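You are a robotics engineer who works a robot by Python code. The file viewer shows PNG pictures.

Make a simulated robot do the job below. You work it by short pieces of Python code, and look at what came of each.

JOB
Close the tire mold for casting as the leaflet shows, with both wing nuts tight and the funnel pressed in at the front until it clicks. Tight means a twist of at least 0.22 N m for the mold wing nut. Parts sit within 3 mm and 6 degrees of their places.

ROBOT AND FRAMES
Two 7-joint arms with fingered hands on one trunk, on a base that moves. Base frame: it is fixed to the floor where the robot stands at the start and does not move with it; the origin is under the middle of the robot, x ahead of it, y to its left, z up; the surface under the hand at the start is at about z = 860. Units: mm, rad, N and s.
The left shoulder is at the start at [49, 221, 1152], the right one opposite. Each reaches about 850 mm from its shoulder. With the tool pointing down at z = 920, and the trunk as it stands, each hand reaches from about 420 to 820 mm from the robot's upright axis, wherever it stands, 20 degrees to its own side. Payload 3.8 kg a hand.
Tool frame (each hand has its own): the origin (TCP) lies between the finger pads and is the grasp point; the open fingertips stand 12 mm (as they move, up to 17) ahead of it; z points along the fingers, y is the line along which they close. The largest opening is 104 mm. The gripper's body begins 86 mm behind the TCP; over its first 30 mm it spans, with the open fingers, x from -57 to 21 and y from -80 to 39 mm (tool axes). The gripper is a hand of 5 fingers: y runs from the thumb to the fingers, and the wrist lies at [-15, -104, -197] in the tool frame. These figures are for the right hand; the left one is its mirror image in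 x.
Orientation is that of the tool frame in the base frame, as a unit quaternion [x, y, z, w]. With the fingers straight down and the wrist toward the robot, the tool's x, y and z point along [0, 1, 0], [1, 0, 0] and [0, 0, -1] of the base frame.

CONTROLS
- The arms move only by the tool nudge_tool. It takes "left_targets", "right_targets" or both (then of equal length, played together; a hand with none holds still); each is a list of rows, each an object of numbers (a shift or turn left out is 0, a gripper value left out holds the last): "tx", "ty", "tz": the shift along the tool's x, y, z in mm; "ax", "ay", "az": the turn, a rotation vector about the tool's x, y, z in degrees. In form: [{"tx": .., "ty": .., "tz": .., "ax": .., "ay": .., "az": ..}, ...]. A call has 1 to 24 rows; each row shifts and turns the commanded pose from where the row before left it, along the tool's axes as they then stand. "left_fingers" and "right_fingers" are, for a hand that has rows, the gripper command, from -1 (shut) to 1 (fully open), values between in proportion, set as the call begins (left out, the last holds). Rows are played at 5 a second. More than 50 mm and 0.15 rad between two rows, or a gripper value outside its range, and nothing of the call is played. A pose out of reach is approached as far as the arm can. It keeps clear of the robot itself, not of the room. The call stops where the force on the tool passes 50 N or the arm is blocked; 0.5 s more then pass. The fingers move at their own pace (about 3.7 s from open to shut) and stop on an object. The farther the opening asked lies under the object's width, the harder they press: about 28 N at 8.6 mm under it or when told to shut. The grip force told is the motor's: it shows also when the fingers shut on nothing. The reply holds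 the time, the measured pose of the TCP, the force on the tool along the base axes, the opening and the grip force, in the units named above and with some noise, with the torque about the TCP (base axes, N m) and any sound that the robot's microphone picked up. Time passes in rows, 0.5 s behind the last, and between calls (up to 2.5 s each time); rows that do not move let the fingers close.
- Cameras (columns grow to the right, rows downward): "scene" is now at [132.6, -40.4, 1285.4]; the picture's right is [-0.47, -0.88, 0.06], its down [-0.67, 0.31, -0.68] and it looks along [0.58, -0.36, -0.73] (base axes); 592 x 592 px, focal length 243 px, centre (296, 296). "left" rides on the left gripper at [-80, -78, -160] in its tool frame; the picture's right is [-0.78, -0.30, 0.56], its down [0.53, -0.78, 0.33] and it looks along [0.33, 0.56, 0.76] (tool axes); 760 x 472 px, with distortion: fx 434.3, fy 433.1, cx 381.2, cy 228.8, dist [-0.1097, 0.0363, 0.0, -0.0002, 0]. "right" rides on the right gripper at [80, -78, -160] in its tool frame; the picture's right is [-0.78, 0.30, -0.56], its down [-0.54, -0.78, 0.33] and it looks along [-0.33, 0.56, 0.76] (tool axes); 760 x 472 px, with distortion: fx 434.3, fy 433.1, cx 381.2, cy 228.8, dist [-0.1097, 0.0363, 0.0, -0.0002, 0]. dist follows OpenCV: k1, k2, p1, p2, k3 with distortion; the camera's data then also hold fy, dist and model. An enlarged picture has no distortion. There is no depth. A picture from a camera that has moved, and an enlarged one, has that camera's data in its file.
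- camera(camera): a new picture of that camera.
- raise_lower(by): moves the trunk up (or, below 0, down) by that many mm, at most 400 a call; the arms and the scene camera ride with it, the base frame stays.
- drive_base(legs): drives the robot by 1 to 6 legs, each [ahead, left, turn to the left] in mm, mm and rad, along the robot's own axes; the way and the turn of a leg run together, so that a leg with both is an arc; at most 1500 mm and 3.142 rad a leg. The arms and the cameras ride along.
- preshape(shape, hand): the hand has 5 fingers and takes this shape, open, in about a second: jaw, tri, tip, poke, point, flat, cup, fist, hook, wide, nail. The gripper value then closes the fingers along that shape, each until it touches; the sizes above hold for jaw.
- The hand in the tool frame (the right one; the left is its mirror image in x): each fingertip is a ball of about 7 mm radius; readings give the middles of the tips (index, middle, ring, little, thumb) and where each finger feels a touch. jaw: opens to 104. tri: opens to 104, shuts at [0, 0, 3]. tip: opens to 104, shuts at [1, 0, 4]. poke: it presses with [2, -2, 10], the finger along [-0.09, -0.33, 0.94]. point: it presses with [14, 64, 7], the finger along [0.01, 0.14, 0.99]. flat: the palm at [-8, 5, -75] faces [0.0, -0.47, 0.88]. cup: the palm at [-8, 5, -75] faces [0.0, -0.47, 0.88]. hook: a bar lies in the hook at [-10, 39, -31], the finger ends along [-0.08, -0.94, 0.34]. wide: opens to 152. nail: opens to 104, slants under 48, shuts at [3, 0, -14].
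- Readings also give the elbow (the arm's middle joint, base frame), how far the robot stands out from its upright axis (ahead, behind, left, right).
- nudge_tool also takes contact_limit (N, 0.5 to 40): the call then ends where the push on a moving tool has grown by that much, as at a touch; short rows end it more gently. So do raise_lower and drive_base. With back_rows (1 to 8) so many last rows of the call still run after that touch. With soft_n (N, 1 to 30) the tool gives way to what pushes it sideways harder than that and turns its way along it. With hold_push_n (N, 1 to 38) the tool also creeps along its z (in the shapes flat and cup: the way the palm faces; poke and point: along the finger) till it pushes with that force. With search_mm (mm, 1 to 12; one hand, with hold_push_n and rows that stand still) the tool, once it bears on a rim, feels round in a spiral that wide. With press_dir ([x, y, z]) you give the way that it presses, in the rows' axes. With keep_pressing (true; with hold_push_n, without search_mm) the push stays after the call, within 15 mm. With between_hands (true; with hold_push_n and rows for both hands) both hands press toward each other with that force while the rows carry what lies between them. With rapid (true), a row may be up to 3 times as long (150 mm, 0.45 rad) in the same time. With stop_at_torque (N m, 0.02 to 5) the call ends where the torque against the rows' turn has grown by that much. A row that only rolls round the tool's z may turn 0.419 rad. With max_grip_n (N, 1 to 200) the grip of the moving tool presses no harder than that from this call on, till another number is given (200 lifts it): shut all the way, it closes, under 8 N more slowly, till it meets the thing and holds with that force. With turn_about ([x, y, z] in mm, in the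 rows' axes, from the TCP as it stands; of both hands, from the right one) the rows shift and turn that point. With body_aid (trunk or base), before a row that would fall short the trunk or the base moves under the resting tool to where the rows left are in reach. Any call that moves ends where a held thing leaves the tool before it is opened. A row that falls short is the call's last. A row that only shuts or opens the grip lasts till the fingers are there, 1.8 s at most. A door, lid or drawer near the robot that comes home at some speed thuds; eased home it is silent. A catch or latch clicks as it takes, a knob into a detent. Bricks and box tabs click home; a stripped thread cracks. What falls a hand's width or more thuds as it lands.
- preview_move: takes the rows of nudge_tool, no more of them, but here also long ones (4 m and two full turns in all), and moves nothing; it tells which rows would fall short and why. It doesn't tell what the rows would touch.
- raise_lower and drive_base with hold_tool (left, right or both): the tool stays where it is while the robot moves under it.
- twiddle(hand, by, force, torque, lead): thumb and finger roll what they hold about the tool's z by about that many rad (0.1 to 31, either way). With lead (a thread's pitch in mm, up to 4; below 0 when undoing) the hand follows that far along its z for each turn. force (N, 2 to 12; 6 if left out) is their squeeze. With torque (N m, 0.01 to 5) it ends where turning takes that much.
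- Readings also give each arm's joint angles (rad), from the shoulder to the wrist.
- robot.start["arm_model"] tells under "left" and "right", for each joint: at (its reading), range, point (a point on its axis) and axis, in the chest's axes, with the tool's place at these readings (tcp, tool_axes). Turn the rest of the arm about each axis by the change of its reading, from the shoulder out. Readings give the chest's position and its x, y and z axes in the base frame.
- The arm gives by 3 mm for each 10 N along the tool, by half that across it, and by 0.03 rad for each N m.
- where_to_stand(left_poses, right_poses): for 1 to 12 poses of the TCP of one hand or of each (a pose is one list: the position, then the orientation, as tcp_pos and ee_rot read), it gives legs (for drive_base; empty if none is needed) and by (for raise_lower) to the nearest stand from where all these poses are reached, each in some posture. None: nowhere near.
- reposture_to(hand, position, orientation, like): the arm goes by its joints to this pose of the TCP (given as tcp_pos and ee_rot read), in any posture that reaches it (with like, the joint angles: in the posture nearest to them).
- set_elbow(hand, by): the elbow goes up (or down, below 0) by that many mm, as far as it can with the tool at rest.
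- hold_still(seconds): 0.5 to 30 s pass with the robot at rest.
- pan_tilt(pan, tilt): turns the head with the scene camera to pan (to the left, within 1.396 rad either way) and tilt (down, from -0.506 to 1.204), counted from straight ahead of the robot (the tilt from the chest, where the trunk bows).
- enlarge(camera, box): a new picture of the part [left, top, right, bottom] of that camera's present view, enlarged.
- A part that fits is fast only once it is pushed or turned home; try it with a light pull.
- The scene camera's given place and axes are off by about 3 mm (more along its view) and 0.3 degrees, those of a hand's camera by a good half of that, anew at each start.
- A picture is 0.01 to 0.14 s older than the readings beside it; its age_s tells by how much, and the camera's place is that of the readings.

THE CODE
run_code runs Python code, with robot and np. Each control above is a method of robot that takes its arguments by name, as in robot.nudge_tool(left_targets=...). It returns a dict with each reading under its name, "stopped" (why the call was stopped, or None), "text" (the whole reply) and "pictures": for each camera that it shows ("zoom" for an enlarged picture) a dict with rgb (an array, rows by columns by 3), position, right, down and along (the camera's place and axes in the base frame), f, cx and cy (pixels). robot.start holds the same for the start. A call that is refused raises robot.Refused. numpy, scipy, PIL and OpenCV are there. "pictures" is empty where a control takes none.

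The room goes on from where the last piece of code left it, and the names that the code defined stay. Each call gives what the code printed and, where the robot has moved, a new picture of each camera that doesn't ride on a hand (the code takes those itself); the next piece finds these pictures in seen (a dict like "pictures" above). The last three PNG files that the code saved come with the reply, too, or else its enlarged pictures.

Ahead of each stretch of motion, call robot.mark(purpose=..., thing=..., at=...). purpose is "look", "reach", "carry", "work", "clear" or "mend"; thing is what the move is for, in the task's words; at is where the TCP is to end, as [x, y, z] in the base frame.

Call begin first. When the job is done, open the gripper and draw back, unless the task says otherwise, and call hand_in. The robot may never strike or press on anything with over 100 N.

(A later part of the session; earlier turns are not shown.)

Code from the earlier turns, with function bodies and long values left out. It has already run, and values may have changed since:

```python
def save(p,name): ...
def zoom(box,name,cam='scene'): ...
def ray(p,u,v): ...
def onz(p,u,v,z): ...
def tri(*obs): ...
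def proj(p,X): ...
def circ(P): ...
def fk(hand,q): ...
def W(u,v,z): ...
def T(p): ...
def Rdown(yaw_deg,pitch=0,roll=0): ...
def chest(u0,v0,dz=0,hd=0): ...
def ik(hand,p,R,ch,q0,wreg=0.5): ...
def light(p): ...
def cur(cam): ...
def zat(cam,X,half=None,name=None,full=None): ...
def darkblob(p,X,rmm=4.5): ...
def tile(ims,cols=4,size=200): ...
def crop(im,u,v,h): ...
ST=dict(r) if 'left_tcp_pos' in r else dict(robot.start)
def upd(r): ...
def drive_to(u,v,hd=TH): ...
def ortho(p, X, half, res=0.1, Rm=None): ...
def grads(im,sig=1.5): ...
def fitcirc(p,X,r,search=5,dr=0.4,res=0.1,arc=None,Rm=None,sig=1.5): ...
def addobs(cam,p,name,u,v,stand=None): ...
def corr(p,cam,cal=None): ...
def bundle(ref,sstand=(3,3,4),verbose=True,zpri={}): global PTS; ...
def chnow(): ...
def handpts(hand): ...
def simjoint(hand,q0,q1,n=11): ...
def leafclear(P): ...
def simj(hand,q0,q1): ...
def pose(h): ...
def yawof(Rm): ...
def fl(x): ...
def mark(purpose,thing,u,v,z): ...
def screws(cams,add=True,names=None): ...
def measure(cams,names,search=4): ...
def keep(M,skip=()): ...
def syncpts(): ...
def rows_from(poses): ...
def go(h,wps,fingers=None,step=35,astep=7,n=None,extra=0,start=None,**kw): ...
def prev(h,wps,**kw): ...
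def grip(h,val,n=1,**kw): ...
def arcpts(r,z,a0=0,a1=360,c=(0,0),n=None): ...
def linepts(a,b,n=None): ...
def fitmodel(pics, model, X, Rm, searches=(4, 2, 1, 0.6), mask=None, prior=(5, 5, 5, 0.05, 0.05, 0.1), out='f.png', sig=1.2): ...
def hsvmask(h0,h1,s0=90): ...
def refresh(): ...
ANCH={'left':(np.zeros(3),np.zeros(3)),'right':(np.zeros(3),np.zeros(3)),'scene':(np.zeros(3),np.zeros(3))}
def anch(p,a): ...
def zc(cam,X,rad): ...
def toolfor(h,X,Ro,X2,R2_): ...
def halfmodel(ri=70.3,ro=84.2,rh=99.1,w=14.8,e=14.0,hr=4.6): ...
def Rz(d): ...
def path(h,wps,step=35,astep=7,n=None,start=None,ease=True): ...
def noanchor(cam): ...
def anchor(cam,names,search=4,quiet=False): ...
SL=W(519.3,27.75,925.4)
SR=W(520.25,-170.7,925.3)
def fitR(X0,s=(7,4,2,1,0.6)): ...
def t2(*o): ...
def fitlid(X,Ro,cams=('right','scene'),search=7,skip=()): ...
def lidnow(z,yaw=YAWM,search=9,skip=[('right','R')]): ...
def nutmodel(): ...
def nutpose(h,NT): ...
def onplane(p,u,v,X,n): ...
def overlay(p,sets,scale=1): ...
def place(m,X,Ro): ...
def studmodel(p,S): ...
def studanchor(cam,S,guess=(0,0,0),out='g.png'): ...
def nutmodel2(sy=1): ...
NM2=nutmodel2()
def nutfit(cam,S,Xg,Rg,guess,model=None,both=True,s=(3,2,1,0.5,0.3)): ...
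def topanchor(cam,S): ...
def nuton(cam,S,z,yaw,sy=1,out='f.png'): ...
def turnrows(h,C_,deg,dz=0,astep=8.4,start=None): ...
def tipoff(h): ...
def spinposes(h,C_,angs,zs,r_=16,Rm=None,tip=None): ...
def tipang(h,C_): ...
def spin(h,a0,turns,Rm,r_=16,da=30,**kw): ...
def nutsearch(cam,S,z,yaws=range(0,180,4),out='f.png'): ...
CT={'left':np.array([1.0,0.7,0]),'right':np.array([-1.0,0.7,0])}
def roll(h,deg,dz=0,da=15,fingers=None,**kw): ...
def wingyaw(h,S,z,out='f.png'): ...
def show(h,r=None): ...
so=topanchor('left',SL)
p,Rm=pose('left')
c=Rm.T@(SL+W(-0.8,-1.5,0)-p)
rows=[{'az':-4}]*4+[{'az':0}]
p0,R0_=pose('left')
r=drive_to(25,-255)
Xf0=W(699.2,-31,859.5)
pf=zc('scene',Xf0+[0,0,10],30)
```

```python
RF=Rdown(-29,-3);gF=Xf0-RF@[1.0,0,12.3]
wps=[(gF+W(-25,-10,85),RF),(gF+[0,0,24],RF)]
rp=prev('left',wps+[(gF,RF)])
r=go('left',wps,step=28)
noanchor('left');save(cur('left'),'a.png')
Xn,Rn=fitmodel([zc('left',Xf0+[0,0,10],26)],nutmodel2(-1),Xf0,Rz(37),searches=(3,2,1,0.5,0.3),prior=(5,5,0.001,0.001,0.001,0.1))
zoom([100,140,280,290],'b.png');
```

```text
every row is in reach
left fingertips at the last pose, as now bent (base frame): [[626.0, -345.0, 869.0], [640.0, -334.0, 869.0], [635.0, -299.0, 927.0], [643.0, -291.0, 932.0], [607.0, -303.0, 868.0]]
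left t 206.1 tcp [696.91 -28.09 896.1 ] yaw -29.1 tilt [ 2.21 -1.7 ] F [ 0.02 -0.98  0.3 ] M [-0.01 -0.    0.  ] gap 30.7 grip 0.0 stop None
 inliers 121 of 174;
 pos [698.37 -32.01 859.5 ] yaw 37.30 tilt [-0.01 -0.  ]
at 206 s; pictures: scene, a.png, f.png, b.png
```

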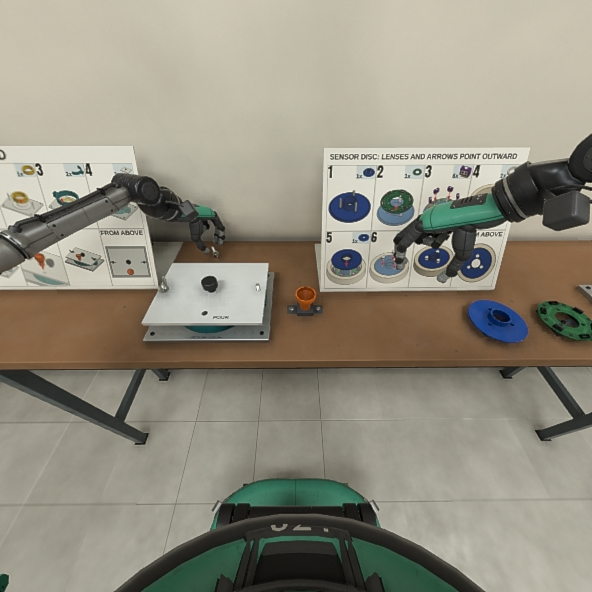

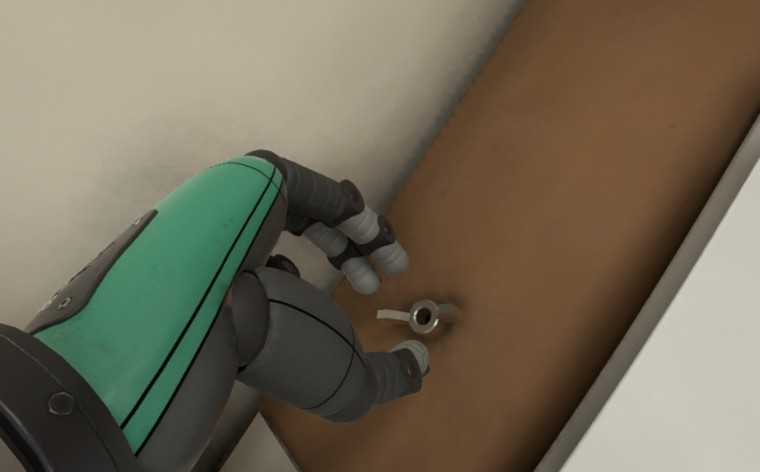

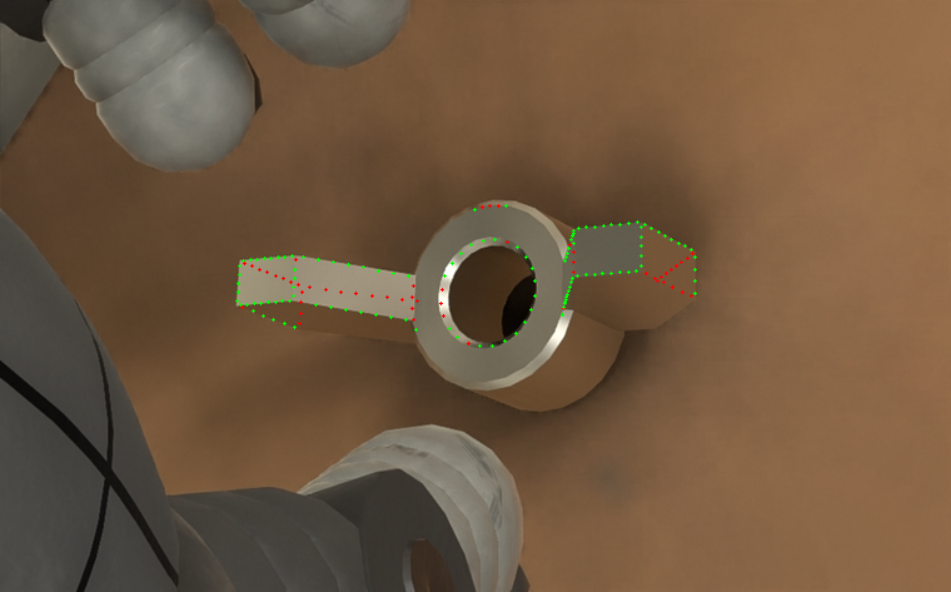

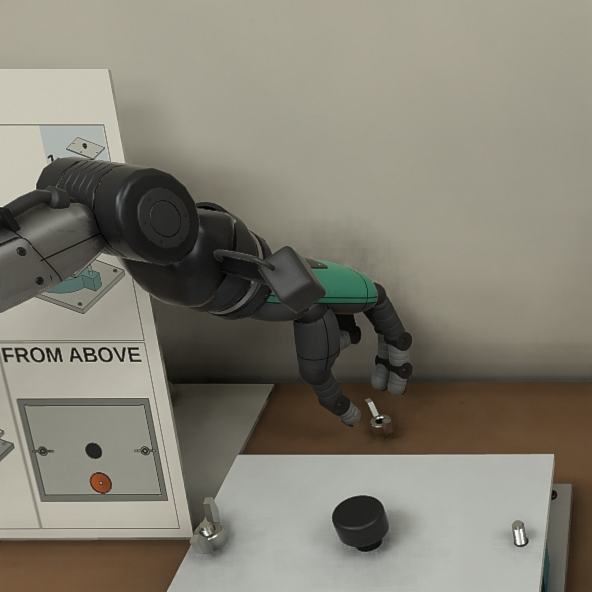

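```python
RF=Rdown(-32,-2.5);gF=Xn-RF@[0.8,0,12.3];p0,R0_=pose('left')
poses=[(p0,R0_)]+[(np.array([gF[0],gF[1],z]),RF) for z in (892,887,882,878,875.5,874,872.5,871,869.5,868)]
r=upd(robot.nudge_tool(left_targets=rows_from(poses),contact_limit=2.5));show('left',r)
Xn,Rn=fitmodel([zc('left',Xf0+[0,0,10],28)],nutmodel2(1),Xn,Rn,searches=(3,2,1,0.5,0.3),prior=(5,5,0.001,0.001,0.001,0.1))
p,Rm=pose('left');nt=Rm.T@(Xn-p);print('nut in tool',nt)
if r['stopped'] and p[2]<875 and np.hypot(*nt[:2])<3.2:
    r=grip('left',-1,max_grip_n=10)
    save(zc('left',Xf0+[0,0,10],28),'a.png');save(zc('scene',Xf0+[0,0,10],25),'b.png')
```

```text
left t 208.4 tcp [697.9 -33.8 873.2] yaw -32.0 tilt [ 2.68 -1.3 ] F [-0.51  1.09  1.7 ] M [0.04 0.04 0.01] gap 28.3 grip 0.0 stop stopped in row 9 (left hand): the force on the tool changed by as much as was asked; the commanded pose now lies on the row's line, as far along as the tool got
      left_touch : [None, None, None, None, [-4.2, -26.6, 12.2]]
 inliers 140 of 174;
 pos [697.97 -32.16 859.5 ] yaw 37.09 tilt [-0.01  0.  ]
nut in tool [ 1.35 -1.52 13.65]
left t 210.1 tcp [699.   -34.73 874.8 ] yaw -32.0 tilt [ 2.52 -1.29] F [-0.53  0.19  1.4 ] M [ 0.02 -0.02  0.04] gap 3.7 grip 7.9 stop None
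      left_mean force : [-0.21, 0.39, 1.52]
      left_touch : [[-5.7, 7.1, 3.9], [6.5, 8.0, 5.2], None, None, [0.2, -6.0, 4.3]]
at 210 s; pictures: scene, f.png, a.png, b.png
```

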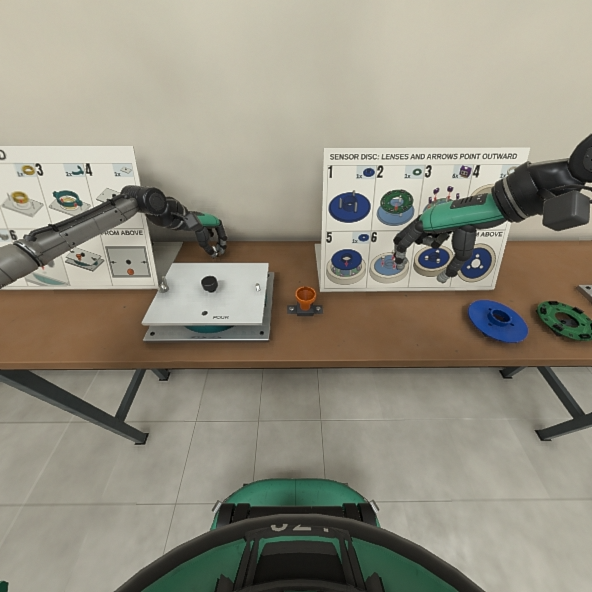

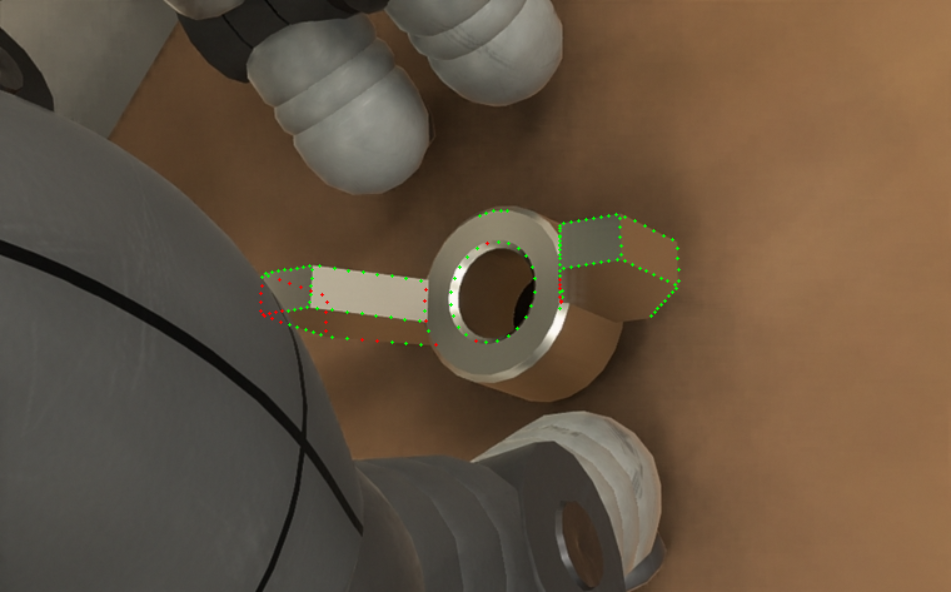

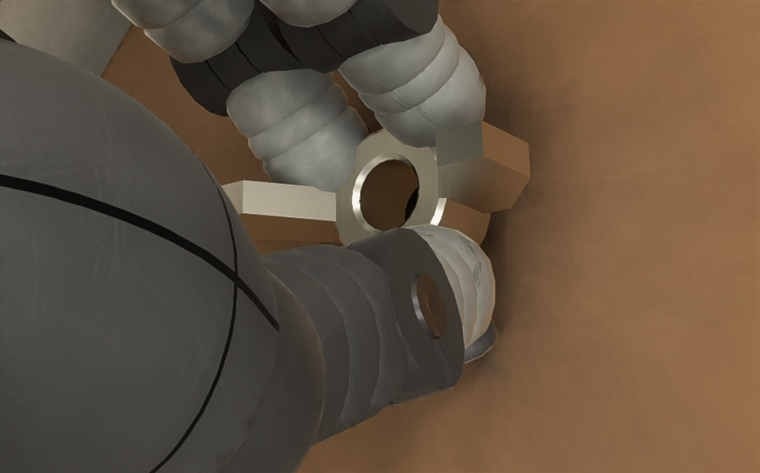

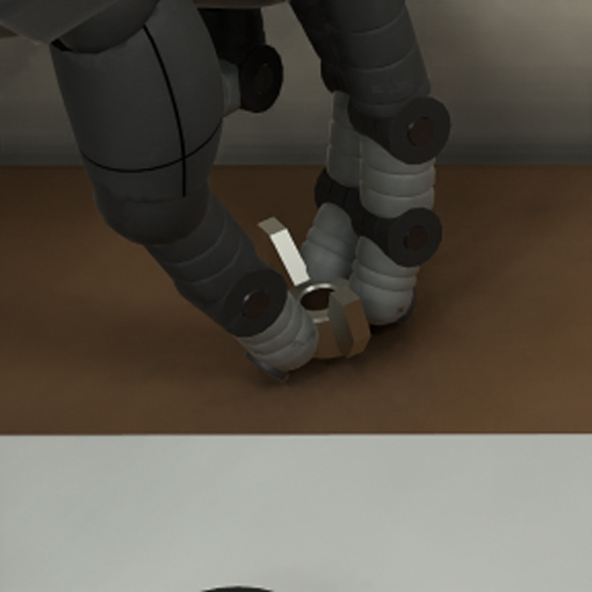

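```python
mark('carry','far wing nut',*T(SR+[0,0,12]))
Xn,Rn=fitmodel([zc('left',Xf0+[0,0,10],28)],nutmodel2(1),Xn+W(2,-1.5,0),Rz(40),searches=(3,2,1,0.5,0.3),prior=(5,5,0.5,0.1,0.1,0.2),out='g.png')
p,Rm=pose('left');NT=(Rm.T@(Xn-p),Rm.T@Rn);print('nut in tool',NT[0])
r=go('left',[(p+W(-2,0,25),Rm),(p+W(-15,-5,62),Rm)],step=14)
Xe,Re=nutpose('left',NT)
Xn,Rn=fitmodel([zc('left',Xe+[0,0,10],28)],nutmodel2(1),Xe,Re,searches=(3,2,1,0.5,0.3),prior=(5,5,0.5,0.1,0.1,0.2))
p,Rm=pose('left');NT=(Rm.T@(Xn-p),Rm.T@Rn);print('nut in tool',NT[0])
save(zc('scene',Xe+[0,0,10],25),'b.png')
```

```text
inliers 112 of 174;
 pos [701.09 -35.55 860.47] yaw 40.11 tilt [0.28 1.07]
nut in tool [ 0.35  1.51 14.42]
left t 211.7 tcp [683.3 -40.8 935.5] yaw -31.9 tilt [ 2.2  -1.27] F [-0.38  0.82 -1.6 ] M [-0.03 -0.   -0.03] gap 3.8 grip 10.4 stop None
      left_touch : [[-5.9, 7.0, 3.3], [6.2, 9.4, 4.6], None, None, [-0.4, -6.1, 3.7]]
 inliers 102 of 174;
 pos [687.35 -40.13 921.34] yaw 40.35 tilt [1.46 2.7 ]
nut in tool [ 2.69  2.46 14.28]
at 212 s; pictures: scene, g.png, f.png, b.png
```

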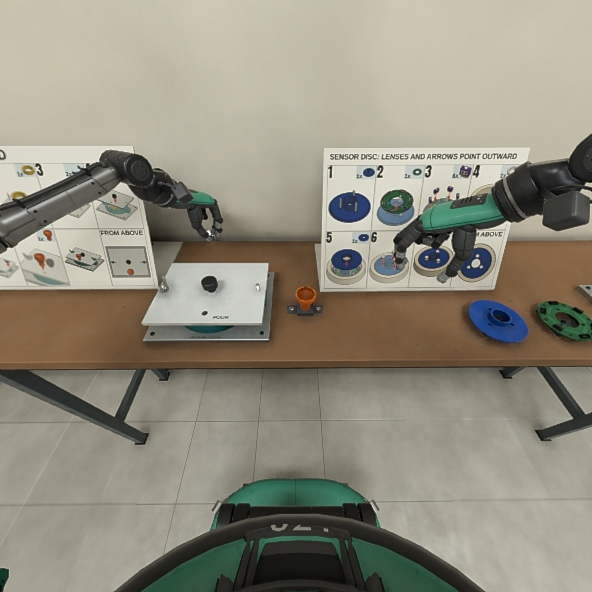

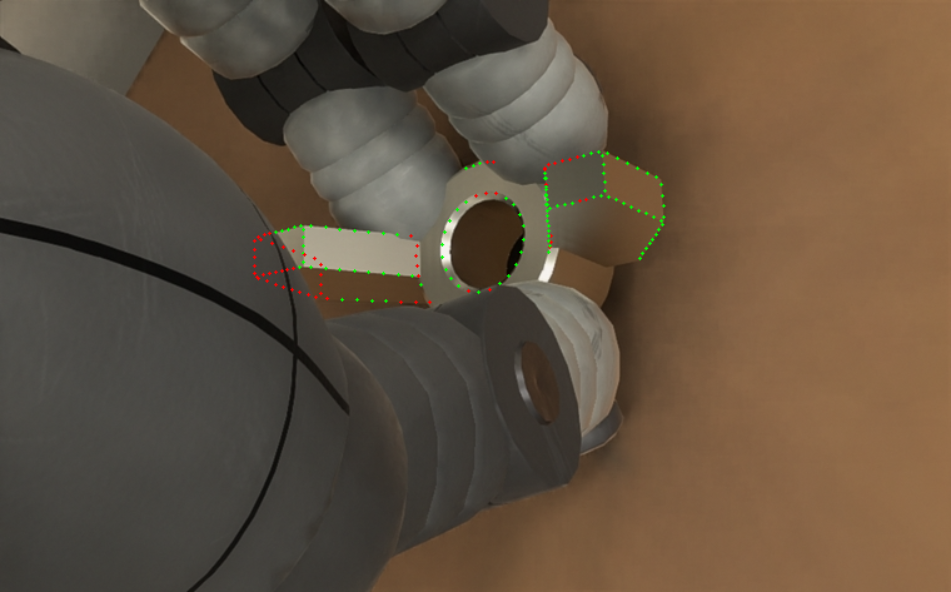

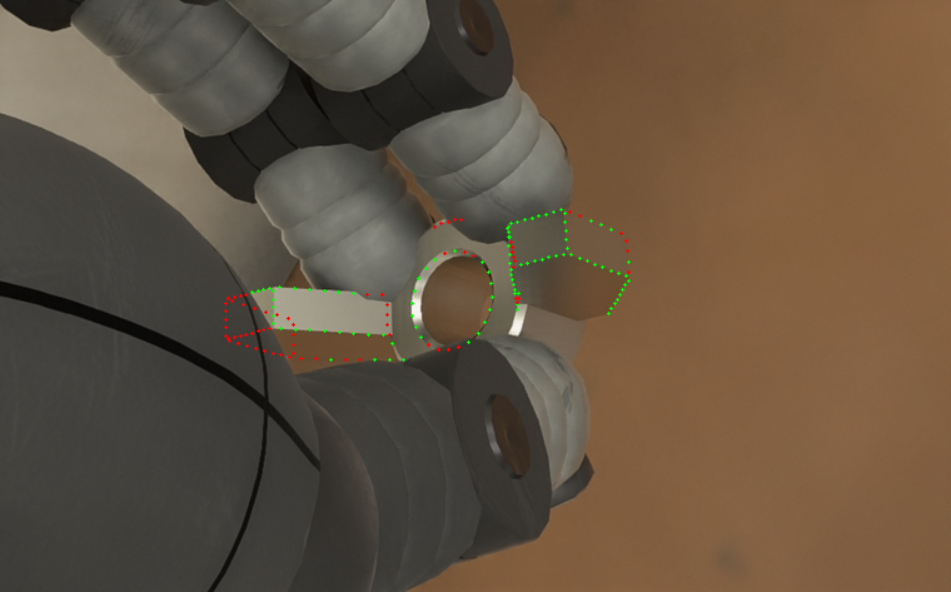

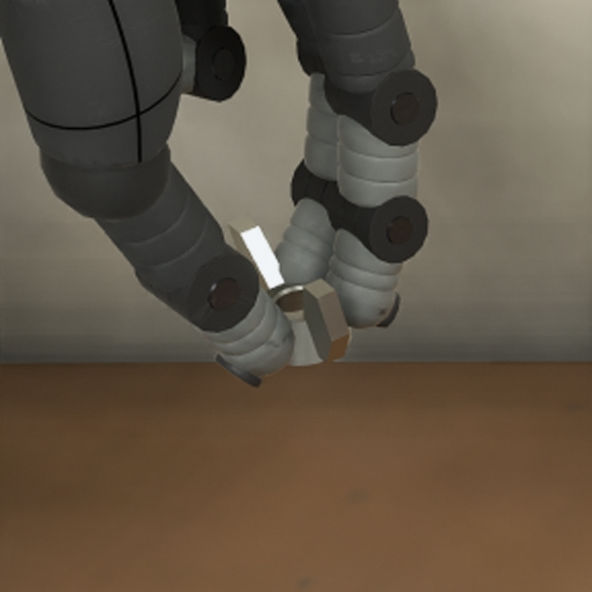

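```python
wN=toolfor('left',Xn,Rn,SR+[0,0,7],Rz(100))
wps=[(W(590,-130,968),Rdown(0,-3)),(wN[0]+W(4,2,12),wN[1]),wN]
rp=prev('left',wps,step=28,astep=7)
r=go('left',wps,step=28,astep=7)
anchor('scene',['FR','FL','h1','h2'],quiet=True)
Xe,Re=nutpose('left',NT)
Xn,Rn,so=nutfit('left',SR,Xe,Re,np.zeros(3),s=(4,2,1,0.5,0.3))
```

```text
every row is in reach
left fingertips at the last pose, as now bent (base frame): [[409.0, -385.0, 941.0], [409.0, -368.0, 941.0], [390.0, -355.0, 1012.0], [387.0, -344.0, 1017.0], [387.0, -377.0, 941.0]]
left t 214.4 tcp [ 519.   -172.08  943.5 ] yaw 27.7 tilt [0.7  3.87] F [0.27 0.13 0.2 ] M [ 0.02 -0.    0.  ] gap 3.3 grip 10.2 stop None
      left_touch : [[-5.5, 7.3, 4.2], [7.2, 8.3, 4.6], None, None, [0.0, -6.3, 4.1]]
anchor scene ['FR', 'FL', 'h1', 'h2'] [ 0.06 -0.81 -0.17] [ 0.83 -0.49  0.85] res [ 0.09  0.06 -0.03 -0.    0.12 -0.17 -0.17  0.09]
 inliers 25 of 56;
 pos [ 519.64 -169.51  925.3 ] yaw -0.00 tilt [ 0. -0.]
stud seen off by [-0.61  1.19 -0.  ]
 inliers 116 of 174;
 pos [ 521.83 -171.89  931.06] yaw 100.66 tilt [ 0.39 -0.41]
nut - stud [ 1.58 -1.19  5.76]
 inliers 112 of 174; inliers 87 of 174;
 pos [ 522.34 -170.27  929.07] yaw 101.05 tilt [ 0.25 -0.85]
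nut - stud [2.09 0.43 3.77]
at 214 s; pictures: scene, g.png, f.png
```

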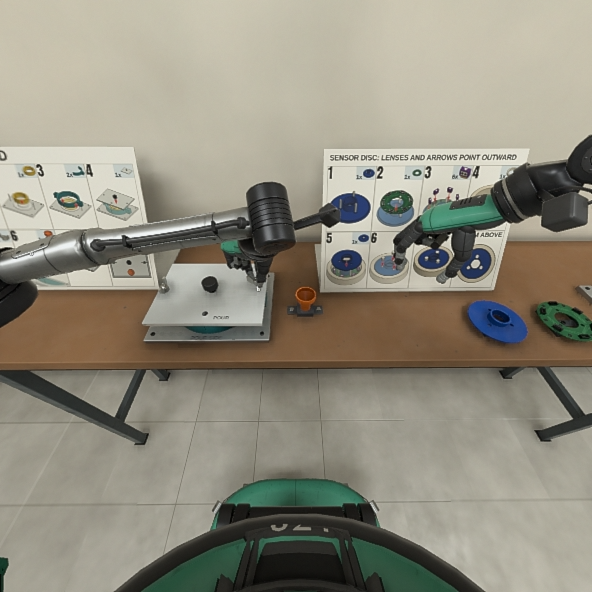

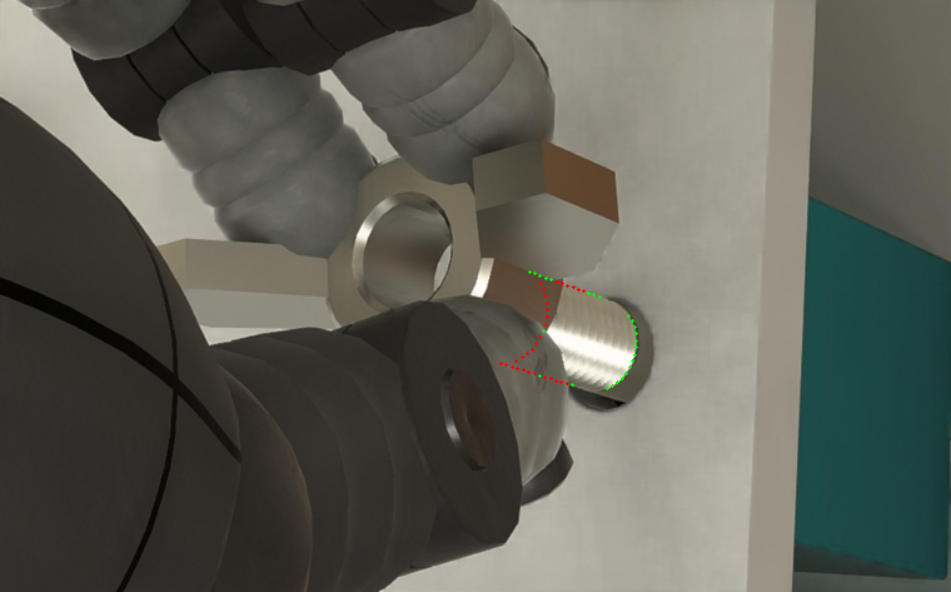

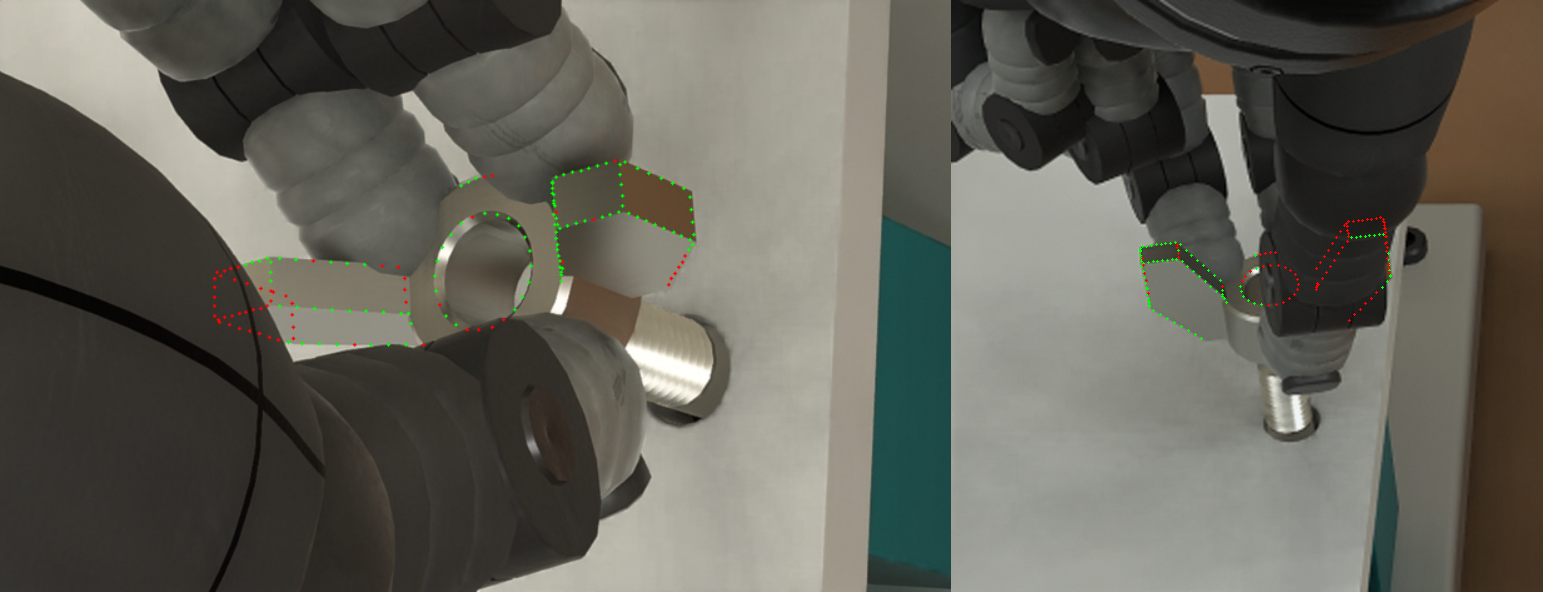

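```python
a_s=ANCH['scene'];sos=studanchor('scene',SR,W(0,0.4,0),out='h.png')
pl=zc('left',Xn+[0,0,8],24);ps=zc('scene',Xn+[0,0,8],30)
Xn,Rn=fitmodel([pl,ps],NM2,Xn,Rn,searches=(1.5,1,0.5,0.3),prior=(5,5,2,0.2,0.2,0.2));d=T(Xn-SR);print('nut - stud',d)
p0,R0_=pose('left')
sh=W(-0.85*d[0],-0.85*d[1],0)
r=upd(robot.nudge_tool(left_targets=rows_from([(p0,R0_),(p0+sh*0.7+[0,0,-1],R0_),(p0+sh+[0,0,-(d[2]-1.5)],R0_)]),contact_limit=2.0));show('left',r)
sos=studanchor('scene',SR,sos,out='h.png')
Xn,Rn,so=nutfit('left',SR,SR+[0,0,1.5],Rn,so)
```

```text
inliers 31 of 56;
 pos [ 519.8  -170.44  925.3 ] yaw -0.00 tilt [-0.  0.]
stud seen off by [-0.45  0.26 -0.  ]
 inliers 115 of 174; inliers 88 of 174;
 pos [ 522.31 -170.38  929.3 ] yaw 101.00 tilt [ 0.19 -0.91]
nut - stud [2.06 0.32 4.  ]
left t 215.1 tcp [ 516.96 -174.35  942.6 ] yaw 27.7 tilt [0.67 4.12] F [-0.55 -0.48 -0.3 ] M [0.   0.01 0.02] gap 3.3 grip 9.6 stop None
      left_touch : [[-6.1, 7.0, 4.4], [7.1, 7.6, 4.7], None, None, [-0.1, -6.0, 3.5]]
 inliers 18 of 56;
 pos [ 518.68 -172.18  925.3 ] yaw -0.00 tilt [ 0. -0.]
stud seen off by [-1.57 -1.48 -0.  ]
 inliers 17 of 56;
 pos [ 519.8  -168.78  925.3 ] yaw 0.00 tilt [-0.  0.]
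stud seen off by [-0.45  1.92  0.  ]
 inliers 113 of 174;
 pos [ 520.42 -172.66  929.01] yaw 100.53 tilt [ 0.35 -0.62]
nut - stud [ 0.17 -1.96  3.71]
 inliers 114 of 174; inliers 19 of 174;
 pos [ 520.36 -172.74  929.18] yaw 100.52 tilt [ 0.4  -0.71]
nut - stud [ 0.11 -2.04  3.88]
at 215 s; pictures: scene, h.png, g.png, f.png
```

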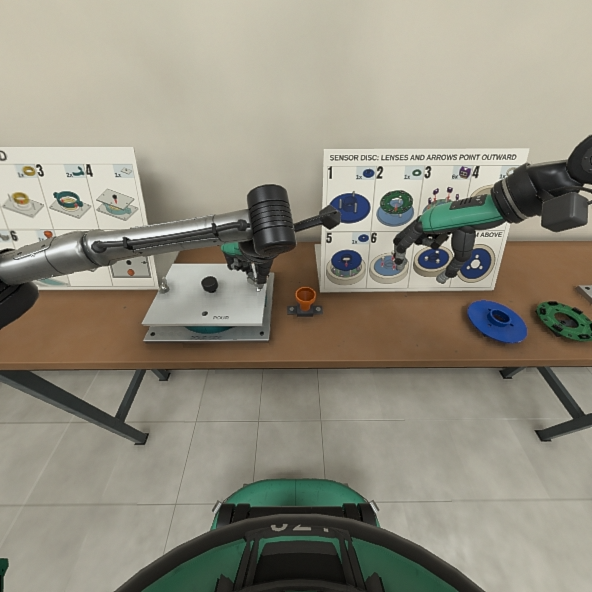

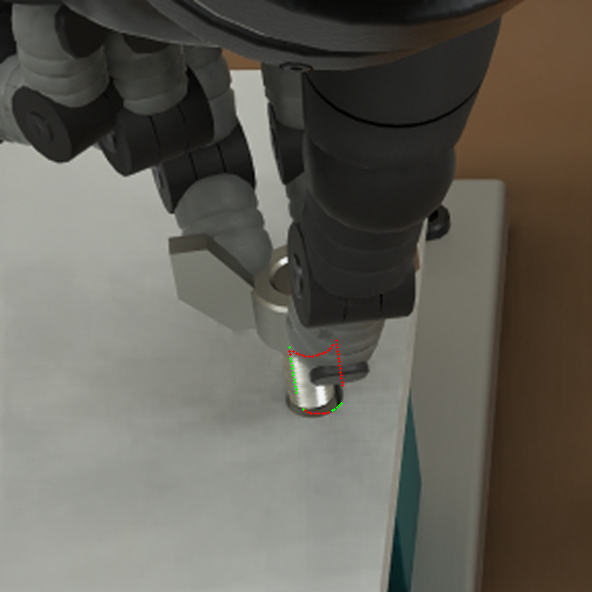

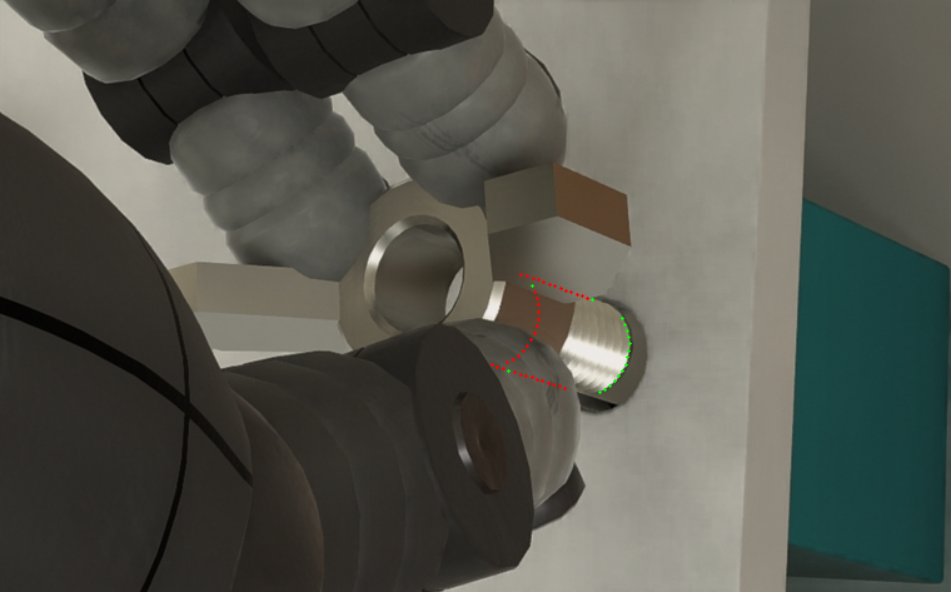

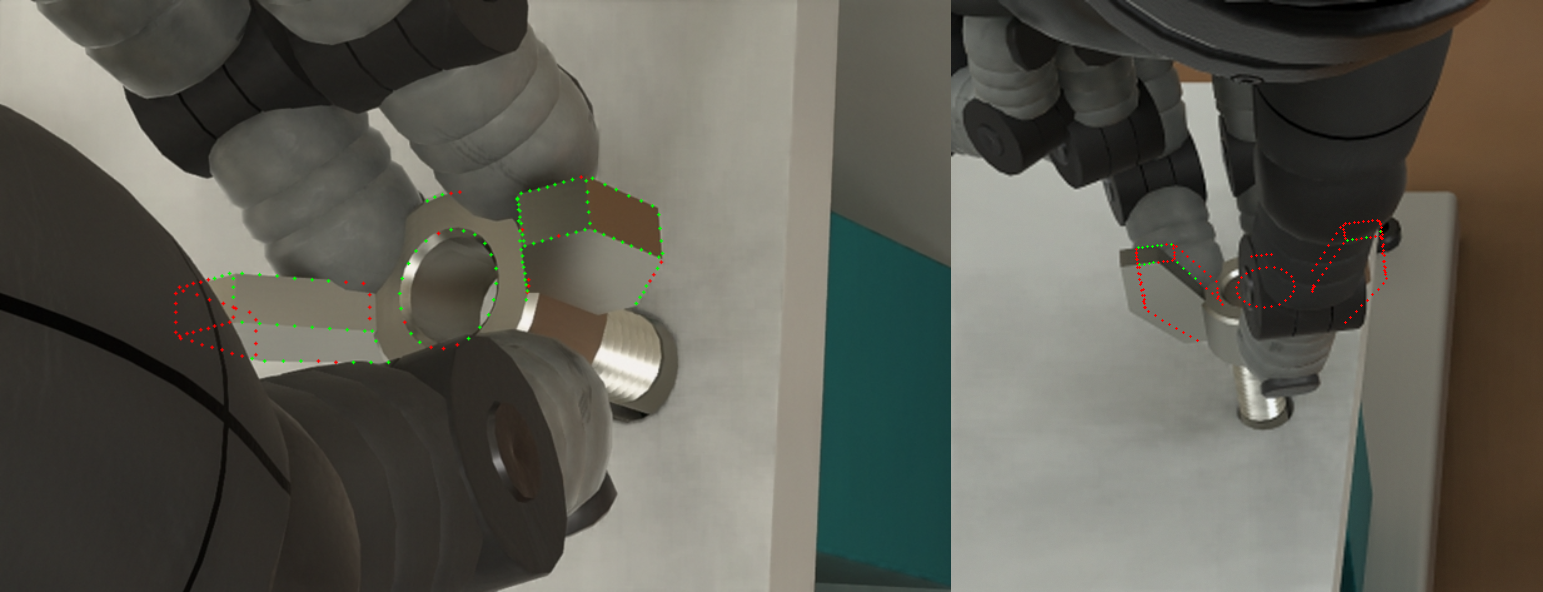

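```python
anchor('scene',['FR','FL','h1','h2'],quiet=True)
pl=zc('left',Xn+[0,0,8],24);ps=zc('scene',Xn+[0,0,8],30)
Xn,Rn=fitmodel([pl,ps],NM2,SR+W(0.65,-0.45,1.9),Rn,searches=(1.5,1,0.5,0.3),prior=(5,5,2,0.2,0.2,0.2));d=T(Xn-SR);print('nut - stud',d)
if np.hypot(*d[:2])<1.2:
    p0,R0_=pose('left');sh=W(-0.5*d[0],-0.5*d[1],0)
    poses=[(p0,R0_)]+[(p0+sh+[0,0,-z],R0_) for z in (1,2,3,4,6,8,10,11.5,13,14,15,16)]
    r=upd(robot.nudge_tool(left_targets=rows_from(poses),contact_limit=2.5));show('left',r)
    noanchor('left');save(zc('left',SR,26),'a.png')
```

```text
anchor scene ['FR', 'FL', 'h1', 'h2'] [-0.05 -0.74 -0.14] [ 0.71 -0.4   0.8 ] res [ 0.08  0.06 -0.03 -0.    0.11 -0.16 -0.16  0.09]
 inliers 111 of 174; inliers 87 of 174;
 pos [ 520.98 -170.98  927.  ] yaw 100.97 tilt [-0.07 -1.21]
nut - stud [ 0.73 -0.28  1.7 ]
left t 217.7 tcp [ 517.8 -173.3  929.9] yaw 27.7 tilt [0.67 4.12] F [0.63 0.07 1.3 ] M [ 0.02  0.02 -0.02] gap 3.3 grip 10.3 stop stopped in row 11 (left hand): the force on the tool changed by as much as was asked; the commanded pose now lies on the row's line, as far along as the tool got
      left_touch : [[-6.6, 7.2, 3.7], [7.2, 7.8, 5.1], None, None, [0.5, -6.1, 4.6]]
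at 218 s; pictures: scene, f.png, a.png
```

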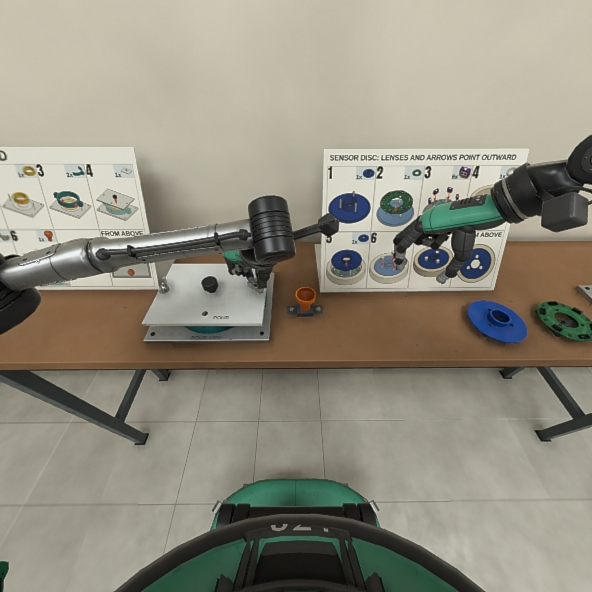

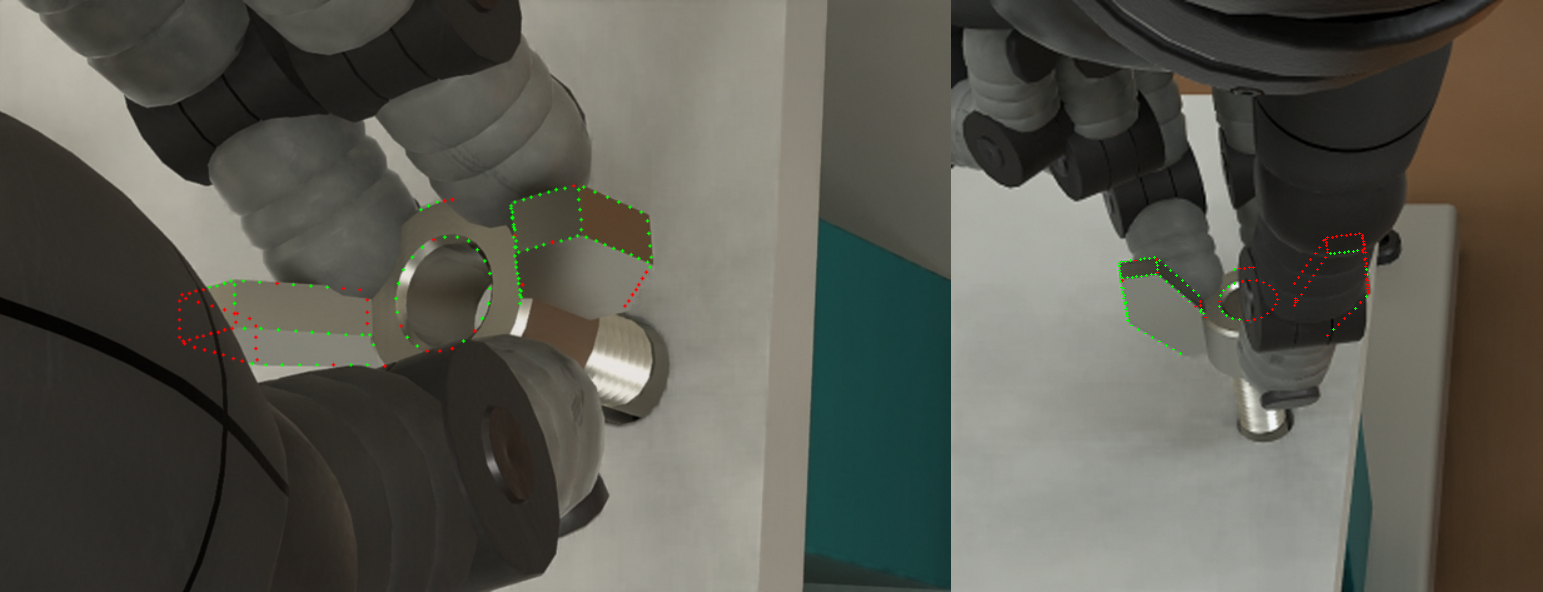

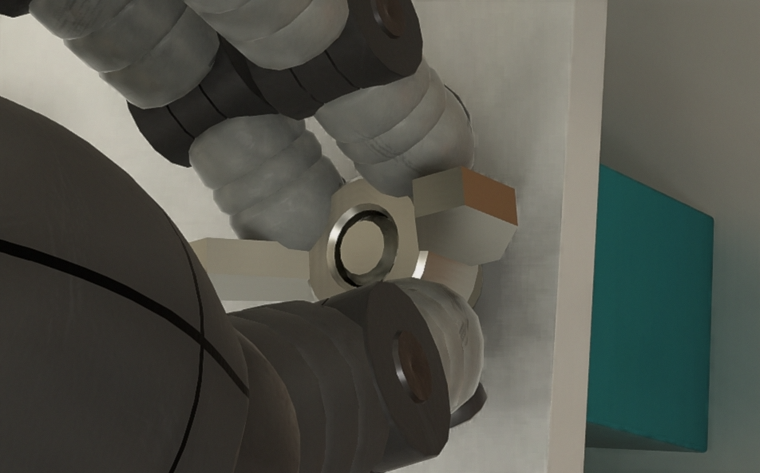

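```python
mark('work','right wing nut',*T(SR+[0,0,3]))
so=topanchor('left',SR)
Cx=SR+np.clip(so,-1.5,1.5)
rows,_=turnrows('left',Cx,-180,-0.6)
print(robot.preview_move(left_targets=rows)['text'][:60])
pd=fl(pose('left')[1].T@np.array([0,0,-1.]))
r=upd(robot.nudge_tool(left_targets=rows,hold_push_n=3,press_dir=pd,stop_at_torque=0.2));show('left',r)
if not r['stopped']:
    r=grip('left',-0.13)
    zn=914.8
    X,lag=wingyaw('left',SR,zn)
```

```text
stud top seen off by [-1.2   2.52  0.  ] 7.2
every row is in reach
left fingertips at the last pose, as n
left t 222.5 tcp [ 521.62 -169.65  928.9 ] yaw -152.4 tilt [-0.67 -4.85] F [-1.58 -3.71  2.7 ] M [ 0.01 -0.04  0.08] gap 2.7 grip 9.7 stop None
      left_touch : [[-6.3, 6.8, 3.6], [5.8, 9.2, 5.4], None, None, [0.2, -6.5, 4.2]]
left t 225.1 tcp [ 521.79 -169.79  928.8 ] yaw -152.4 tilt [-0.67 -4.85] F [ 0.95  0.33 -0.2 ] M [0.04 0.03 0.  ] gap 44.7 grip 0.2 stop None
      left_mean force : [-0.57, -0.15, 0.54]
 inliers 138 of 174;
 pos [ 517.41 -173.64  914.8 ] yaw -76.58 tilt [0.1  1.33]
 wing lag -14.2 nut in tool [ 0.39  4.96 14.33]
at 225 s; pictures: scene, f.png
```

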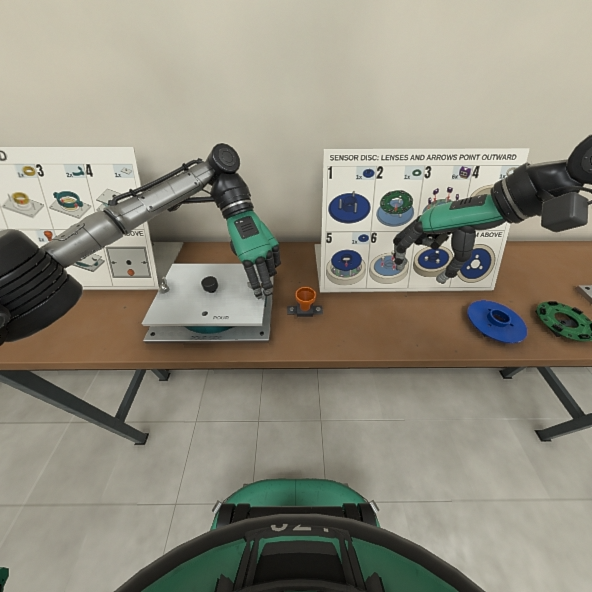

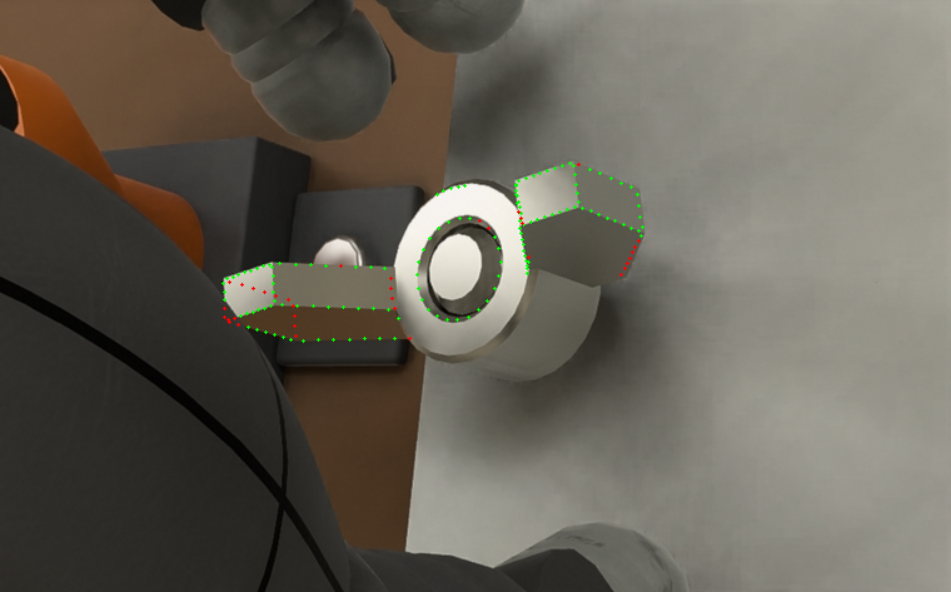

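```python
CT['left']=np.array([0.3,0.3,0])
p0,R0_=pose('left');R1=Rdown(-147);p1=W(518.8,-170.9,926.3)-R1@CT['left']
rows=rows_from([(p0,R0_),(p1,R1)]);rem=-(13.4+147);w=np.ones(9);w[-1]=0.5;w[0]=0.7;w/=w.sum()
rows+=[{'az':float(rem*x)} for x in w]
r=upd(robot.nudge_tool(left_targets=rows,turn_about=fl(CT['left'])));show('left',r)
X,lag=wingyaw('left',SR,zn)
def strokes(n,dz=0):
    global zn,r
    for i in range(n):
        r=grip('left',-1,max_grip_n=14)
        r=roll('left',180 if yawof(pose('left')[1])<25 else 184,dz=dz,stop_at_torque=0.15)
        if r['stopped']: return False
        zn-=0.61
        r=grip('left',-0.15)
        X,lag=wingyaw('left',SR,zn,'g.png')
        if not -8<lag<20: return False
        r=roll('left',-(180+lag),da=20)
    return True
if abs(lag)<8:
    ok=strokes(2,dz=0.5)
    anchor('scene',['FR','FL','h1','h2'],quiet=True)
    if ok: zs_,ys_=nutsearch('scene',SR,zn,yaws=np.arange(-12,13,3)+yawof(pose('left')[1])+90,out='h.png');zs_,ys_=nutsearch('left',SR,zn,yaws=np.arange(-12,13,3)+yawof(pose('left')[1])+90,out='f.png')
```

```text
left t 227.6 tcp [ 518.57 -168.09  925.4 ] yaw 13.3 tilt [0.56 0.37] F [-0.63 -0.07 -0.1 ] M [-0.   -0.01 -0.01] gap 44.9 grip 0.1 stop None
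 inliers 135 of 174;
 pos [ 520.1  -169.91  914.8 ] yaw 103.04 tilt [-0.06 -0.5 ]
 wing lag -0.3 nut in tool [-2.17  0.95 10.6 ]
left t 229.9 tcp [ 518.3  -168.21  925.  ] yaw 13.0 tilt [0.35 0.46] F [ 0.25 -0.54 -0.2 ] M [ 0.   -0.03 -0.01] gap 5.0 grip 13.9 stop None
      left_mean force : [0.41, -0.16, 0.3]
      left_touch : [[-7.3, 6.8, 4.1], [8.5, 1.6, 3.3], None, None, [-1.2, -6.8, 2.7]]
left t 233.0 tcp [ 519.24 -174.5   925.  ] yaw -166.6 tilt [ 0.   -0.26] F [  5.34 -10.31  -0.3 ] M [-0.07 -0.02  0.07] gap 4.7 grip 14.1 stop None
      left_touch : [[-7.6, 7.7, 4.9], [6.2, 4.6, 2.6], None, None, [0.1, -7.0, 2.5]]
left t 235.5 tcp [ 520.2  -173.73  925.3 ] yaw -166.5 tilt [ 0.16 -0.72] F [0.09 0.04 0.2 ] M [ 0.03 -0.04 -0.02] gap 45.7 grip 0.1 stop None
      left_mean force : [0.12, 0.06, 1.06]
 inliers 135 of 174;
 pos [ 516.67 -172.1   914.19] yaw -61.50 tilt [-0.27  0.75]
 wing lag 15.0 nut in tool [-2.55  3.06 11.08]
left t 238.2 tcp [ 517.6  -169.31  925.8 ] yaw 28.4 tilt [0.47 0.33] F [ 0.25 -0.77  0.6 ] M [-0.03 -0.    0.03] gap 45.8 grip 0.0 stop None
left t 240.7 tcp [ 517.29 -169.35  925.6 ] yaw 28.4 tilt [0.29 0.51] F [1.03 0.15 0.2 ] M [-0.01 -0.02 -0.01] gap 7.9 grip 10.4 stop None
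      left_mean force : [0.21, 0.18, 0.21]
      left_touch : [[-6.8, 6.1, 4.6], [7.3, 3.3, 2.6], None, None, [-2.0, -8.8, 3.5]]
left t 244.0 tcp [ 519.81 -173.36  925.7 ] yaw -155.7 tilt [ 0.31 -0.48] F [  4.04 -10.36   0.5 ] M [-0.05 -0.03  0.03] gap 4.5 grip 13.6 stop None
      left_touch : [[-7.7, 7.3, 5.0], [5.5, 4.7, 3.7], None, None, [-0.9, -7.9, 3.4]]
left t 246.5 tcp [ 519.84 -173.67  923.9 ] yaw -155.9 tilt [ 0.34 -0.74] F [-0.45  0.01  0.4 ] M [-0.01  0.03  0.  ] gap 44.3 grip 0.1 stop None
      left_mean force : [-0.16, -0.17, 0.59]
 inliers 140 of 174;
 pos [ 517.19 -172.05  913.58] yaw -61.37 tilt [-0.13  0.38]
 wing lag 4.5 nut in tool [-2.71  1.76 10.28]
left t 249.3 tcp [ 517.21 -170.37  925.3 ] yaw 29.0 tilt [0.18 0.18] F [ 0.64  0.52 -0.1 ] M [ 0.04 -0.01 -0.02] gap 44.6 grip 0.1 stop None
anchor scene ['FR', 'FL', 'h1', 'h2'] [-0.03 -0.81 -0.14] [ 0.74 -0.45  0.8 ] res [ 0.08  0.06 -0.03 -0.    0.11 -0.16 -0.16  0.09]
 inliers 68 of 174;
 pos [ 520.25 -170.69  913.19] yaw 115.89 tilt [-1.66 -0.3 ]
stud top seen off by [-0.6  -2.45  0.  ] 2.4
 inliers 37 of 174;
 pos [ 520.25 -170.7   913.3 ] yaw 115.14 tilt [-0.01  0.02]
at 249 s; pictures: scene, g.png, h.png, f.png
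```

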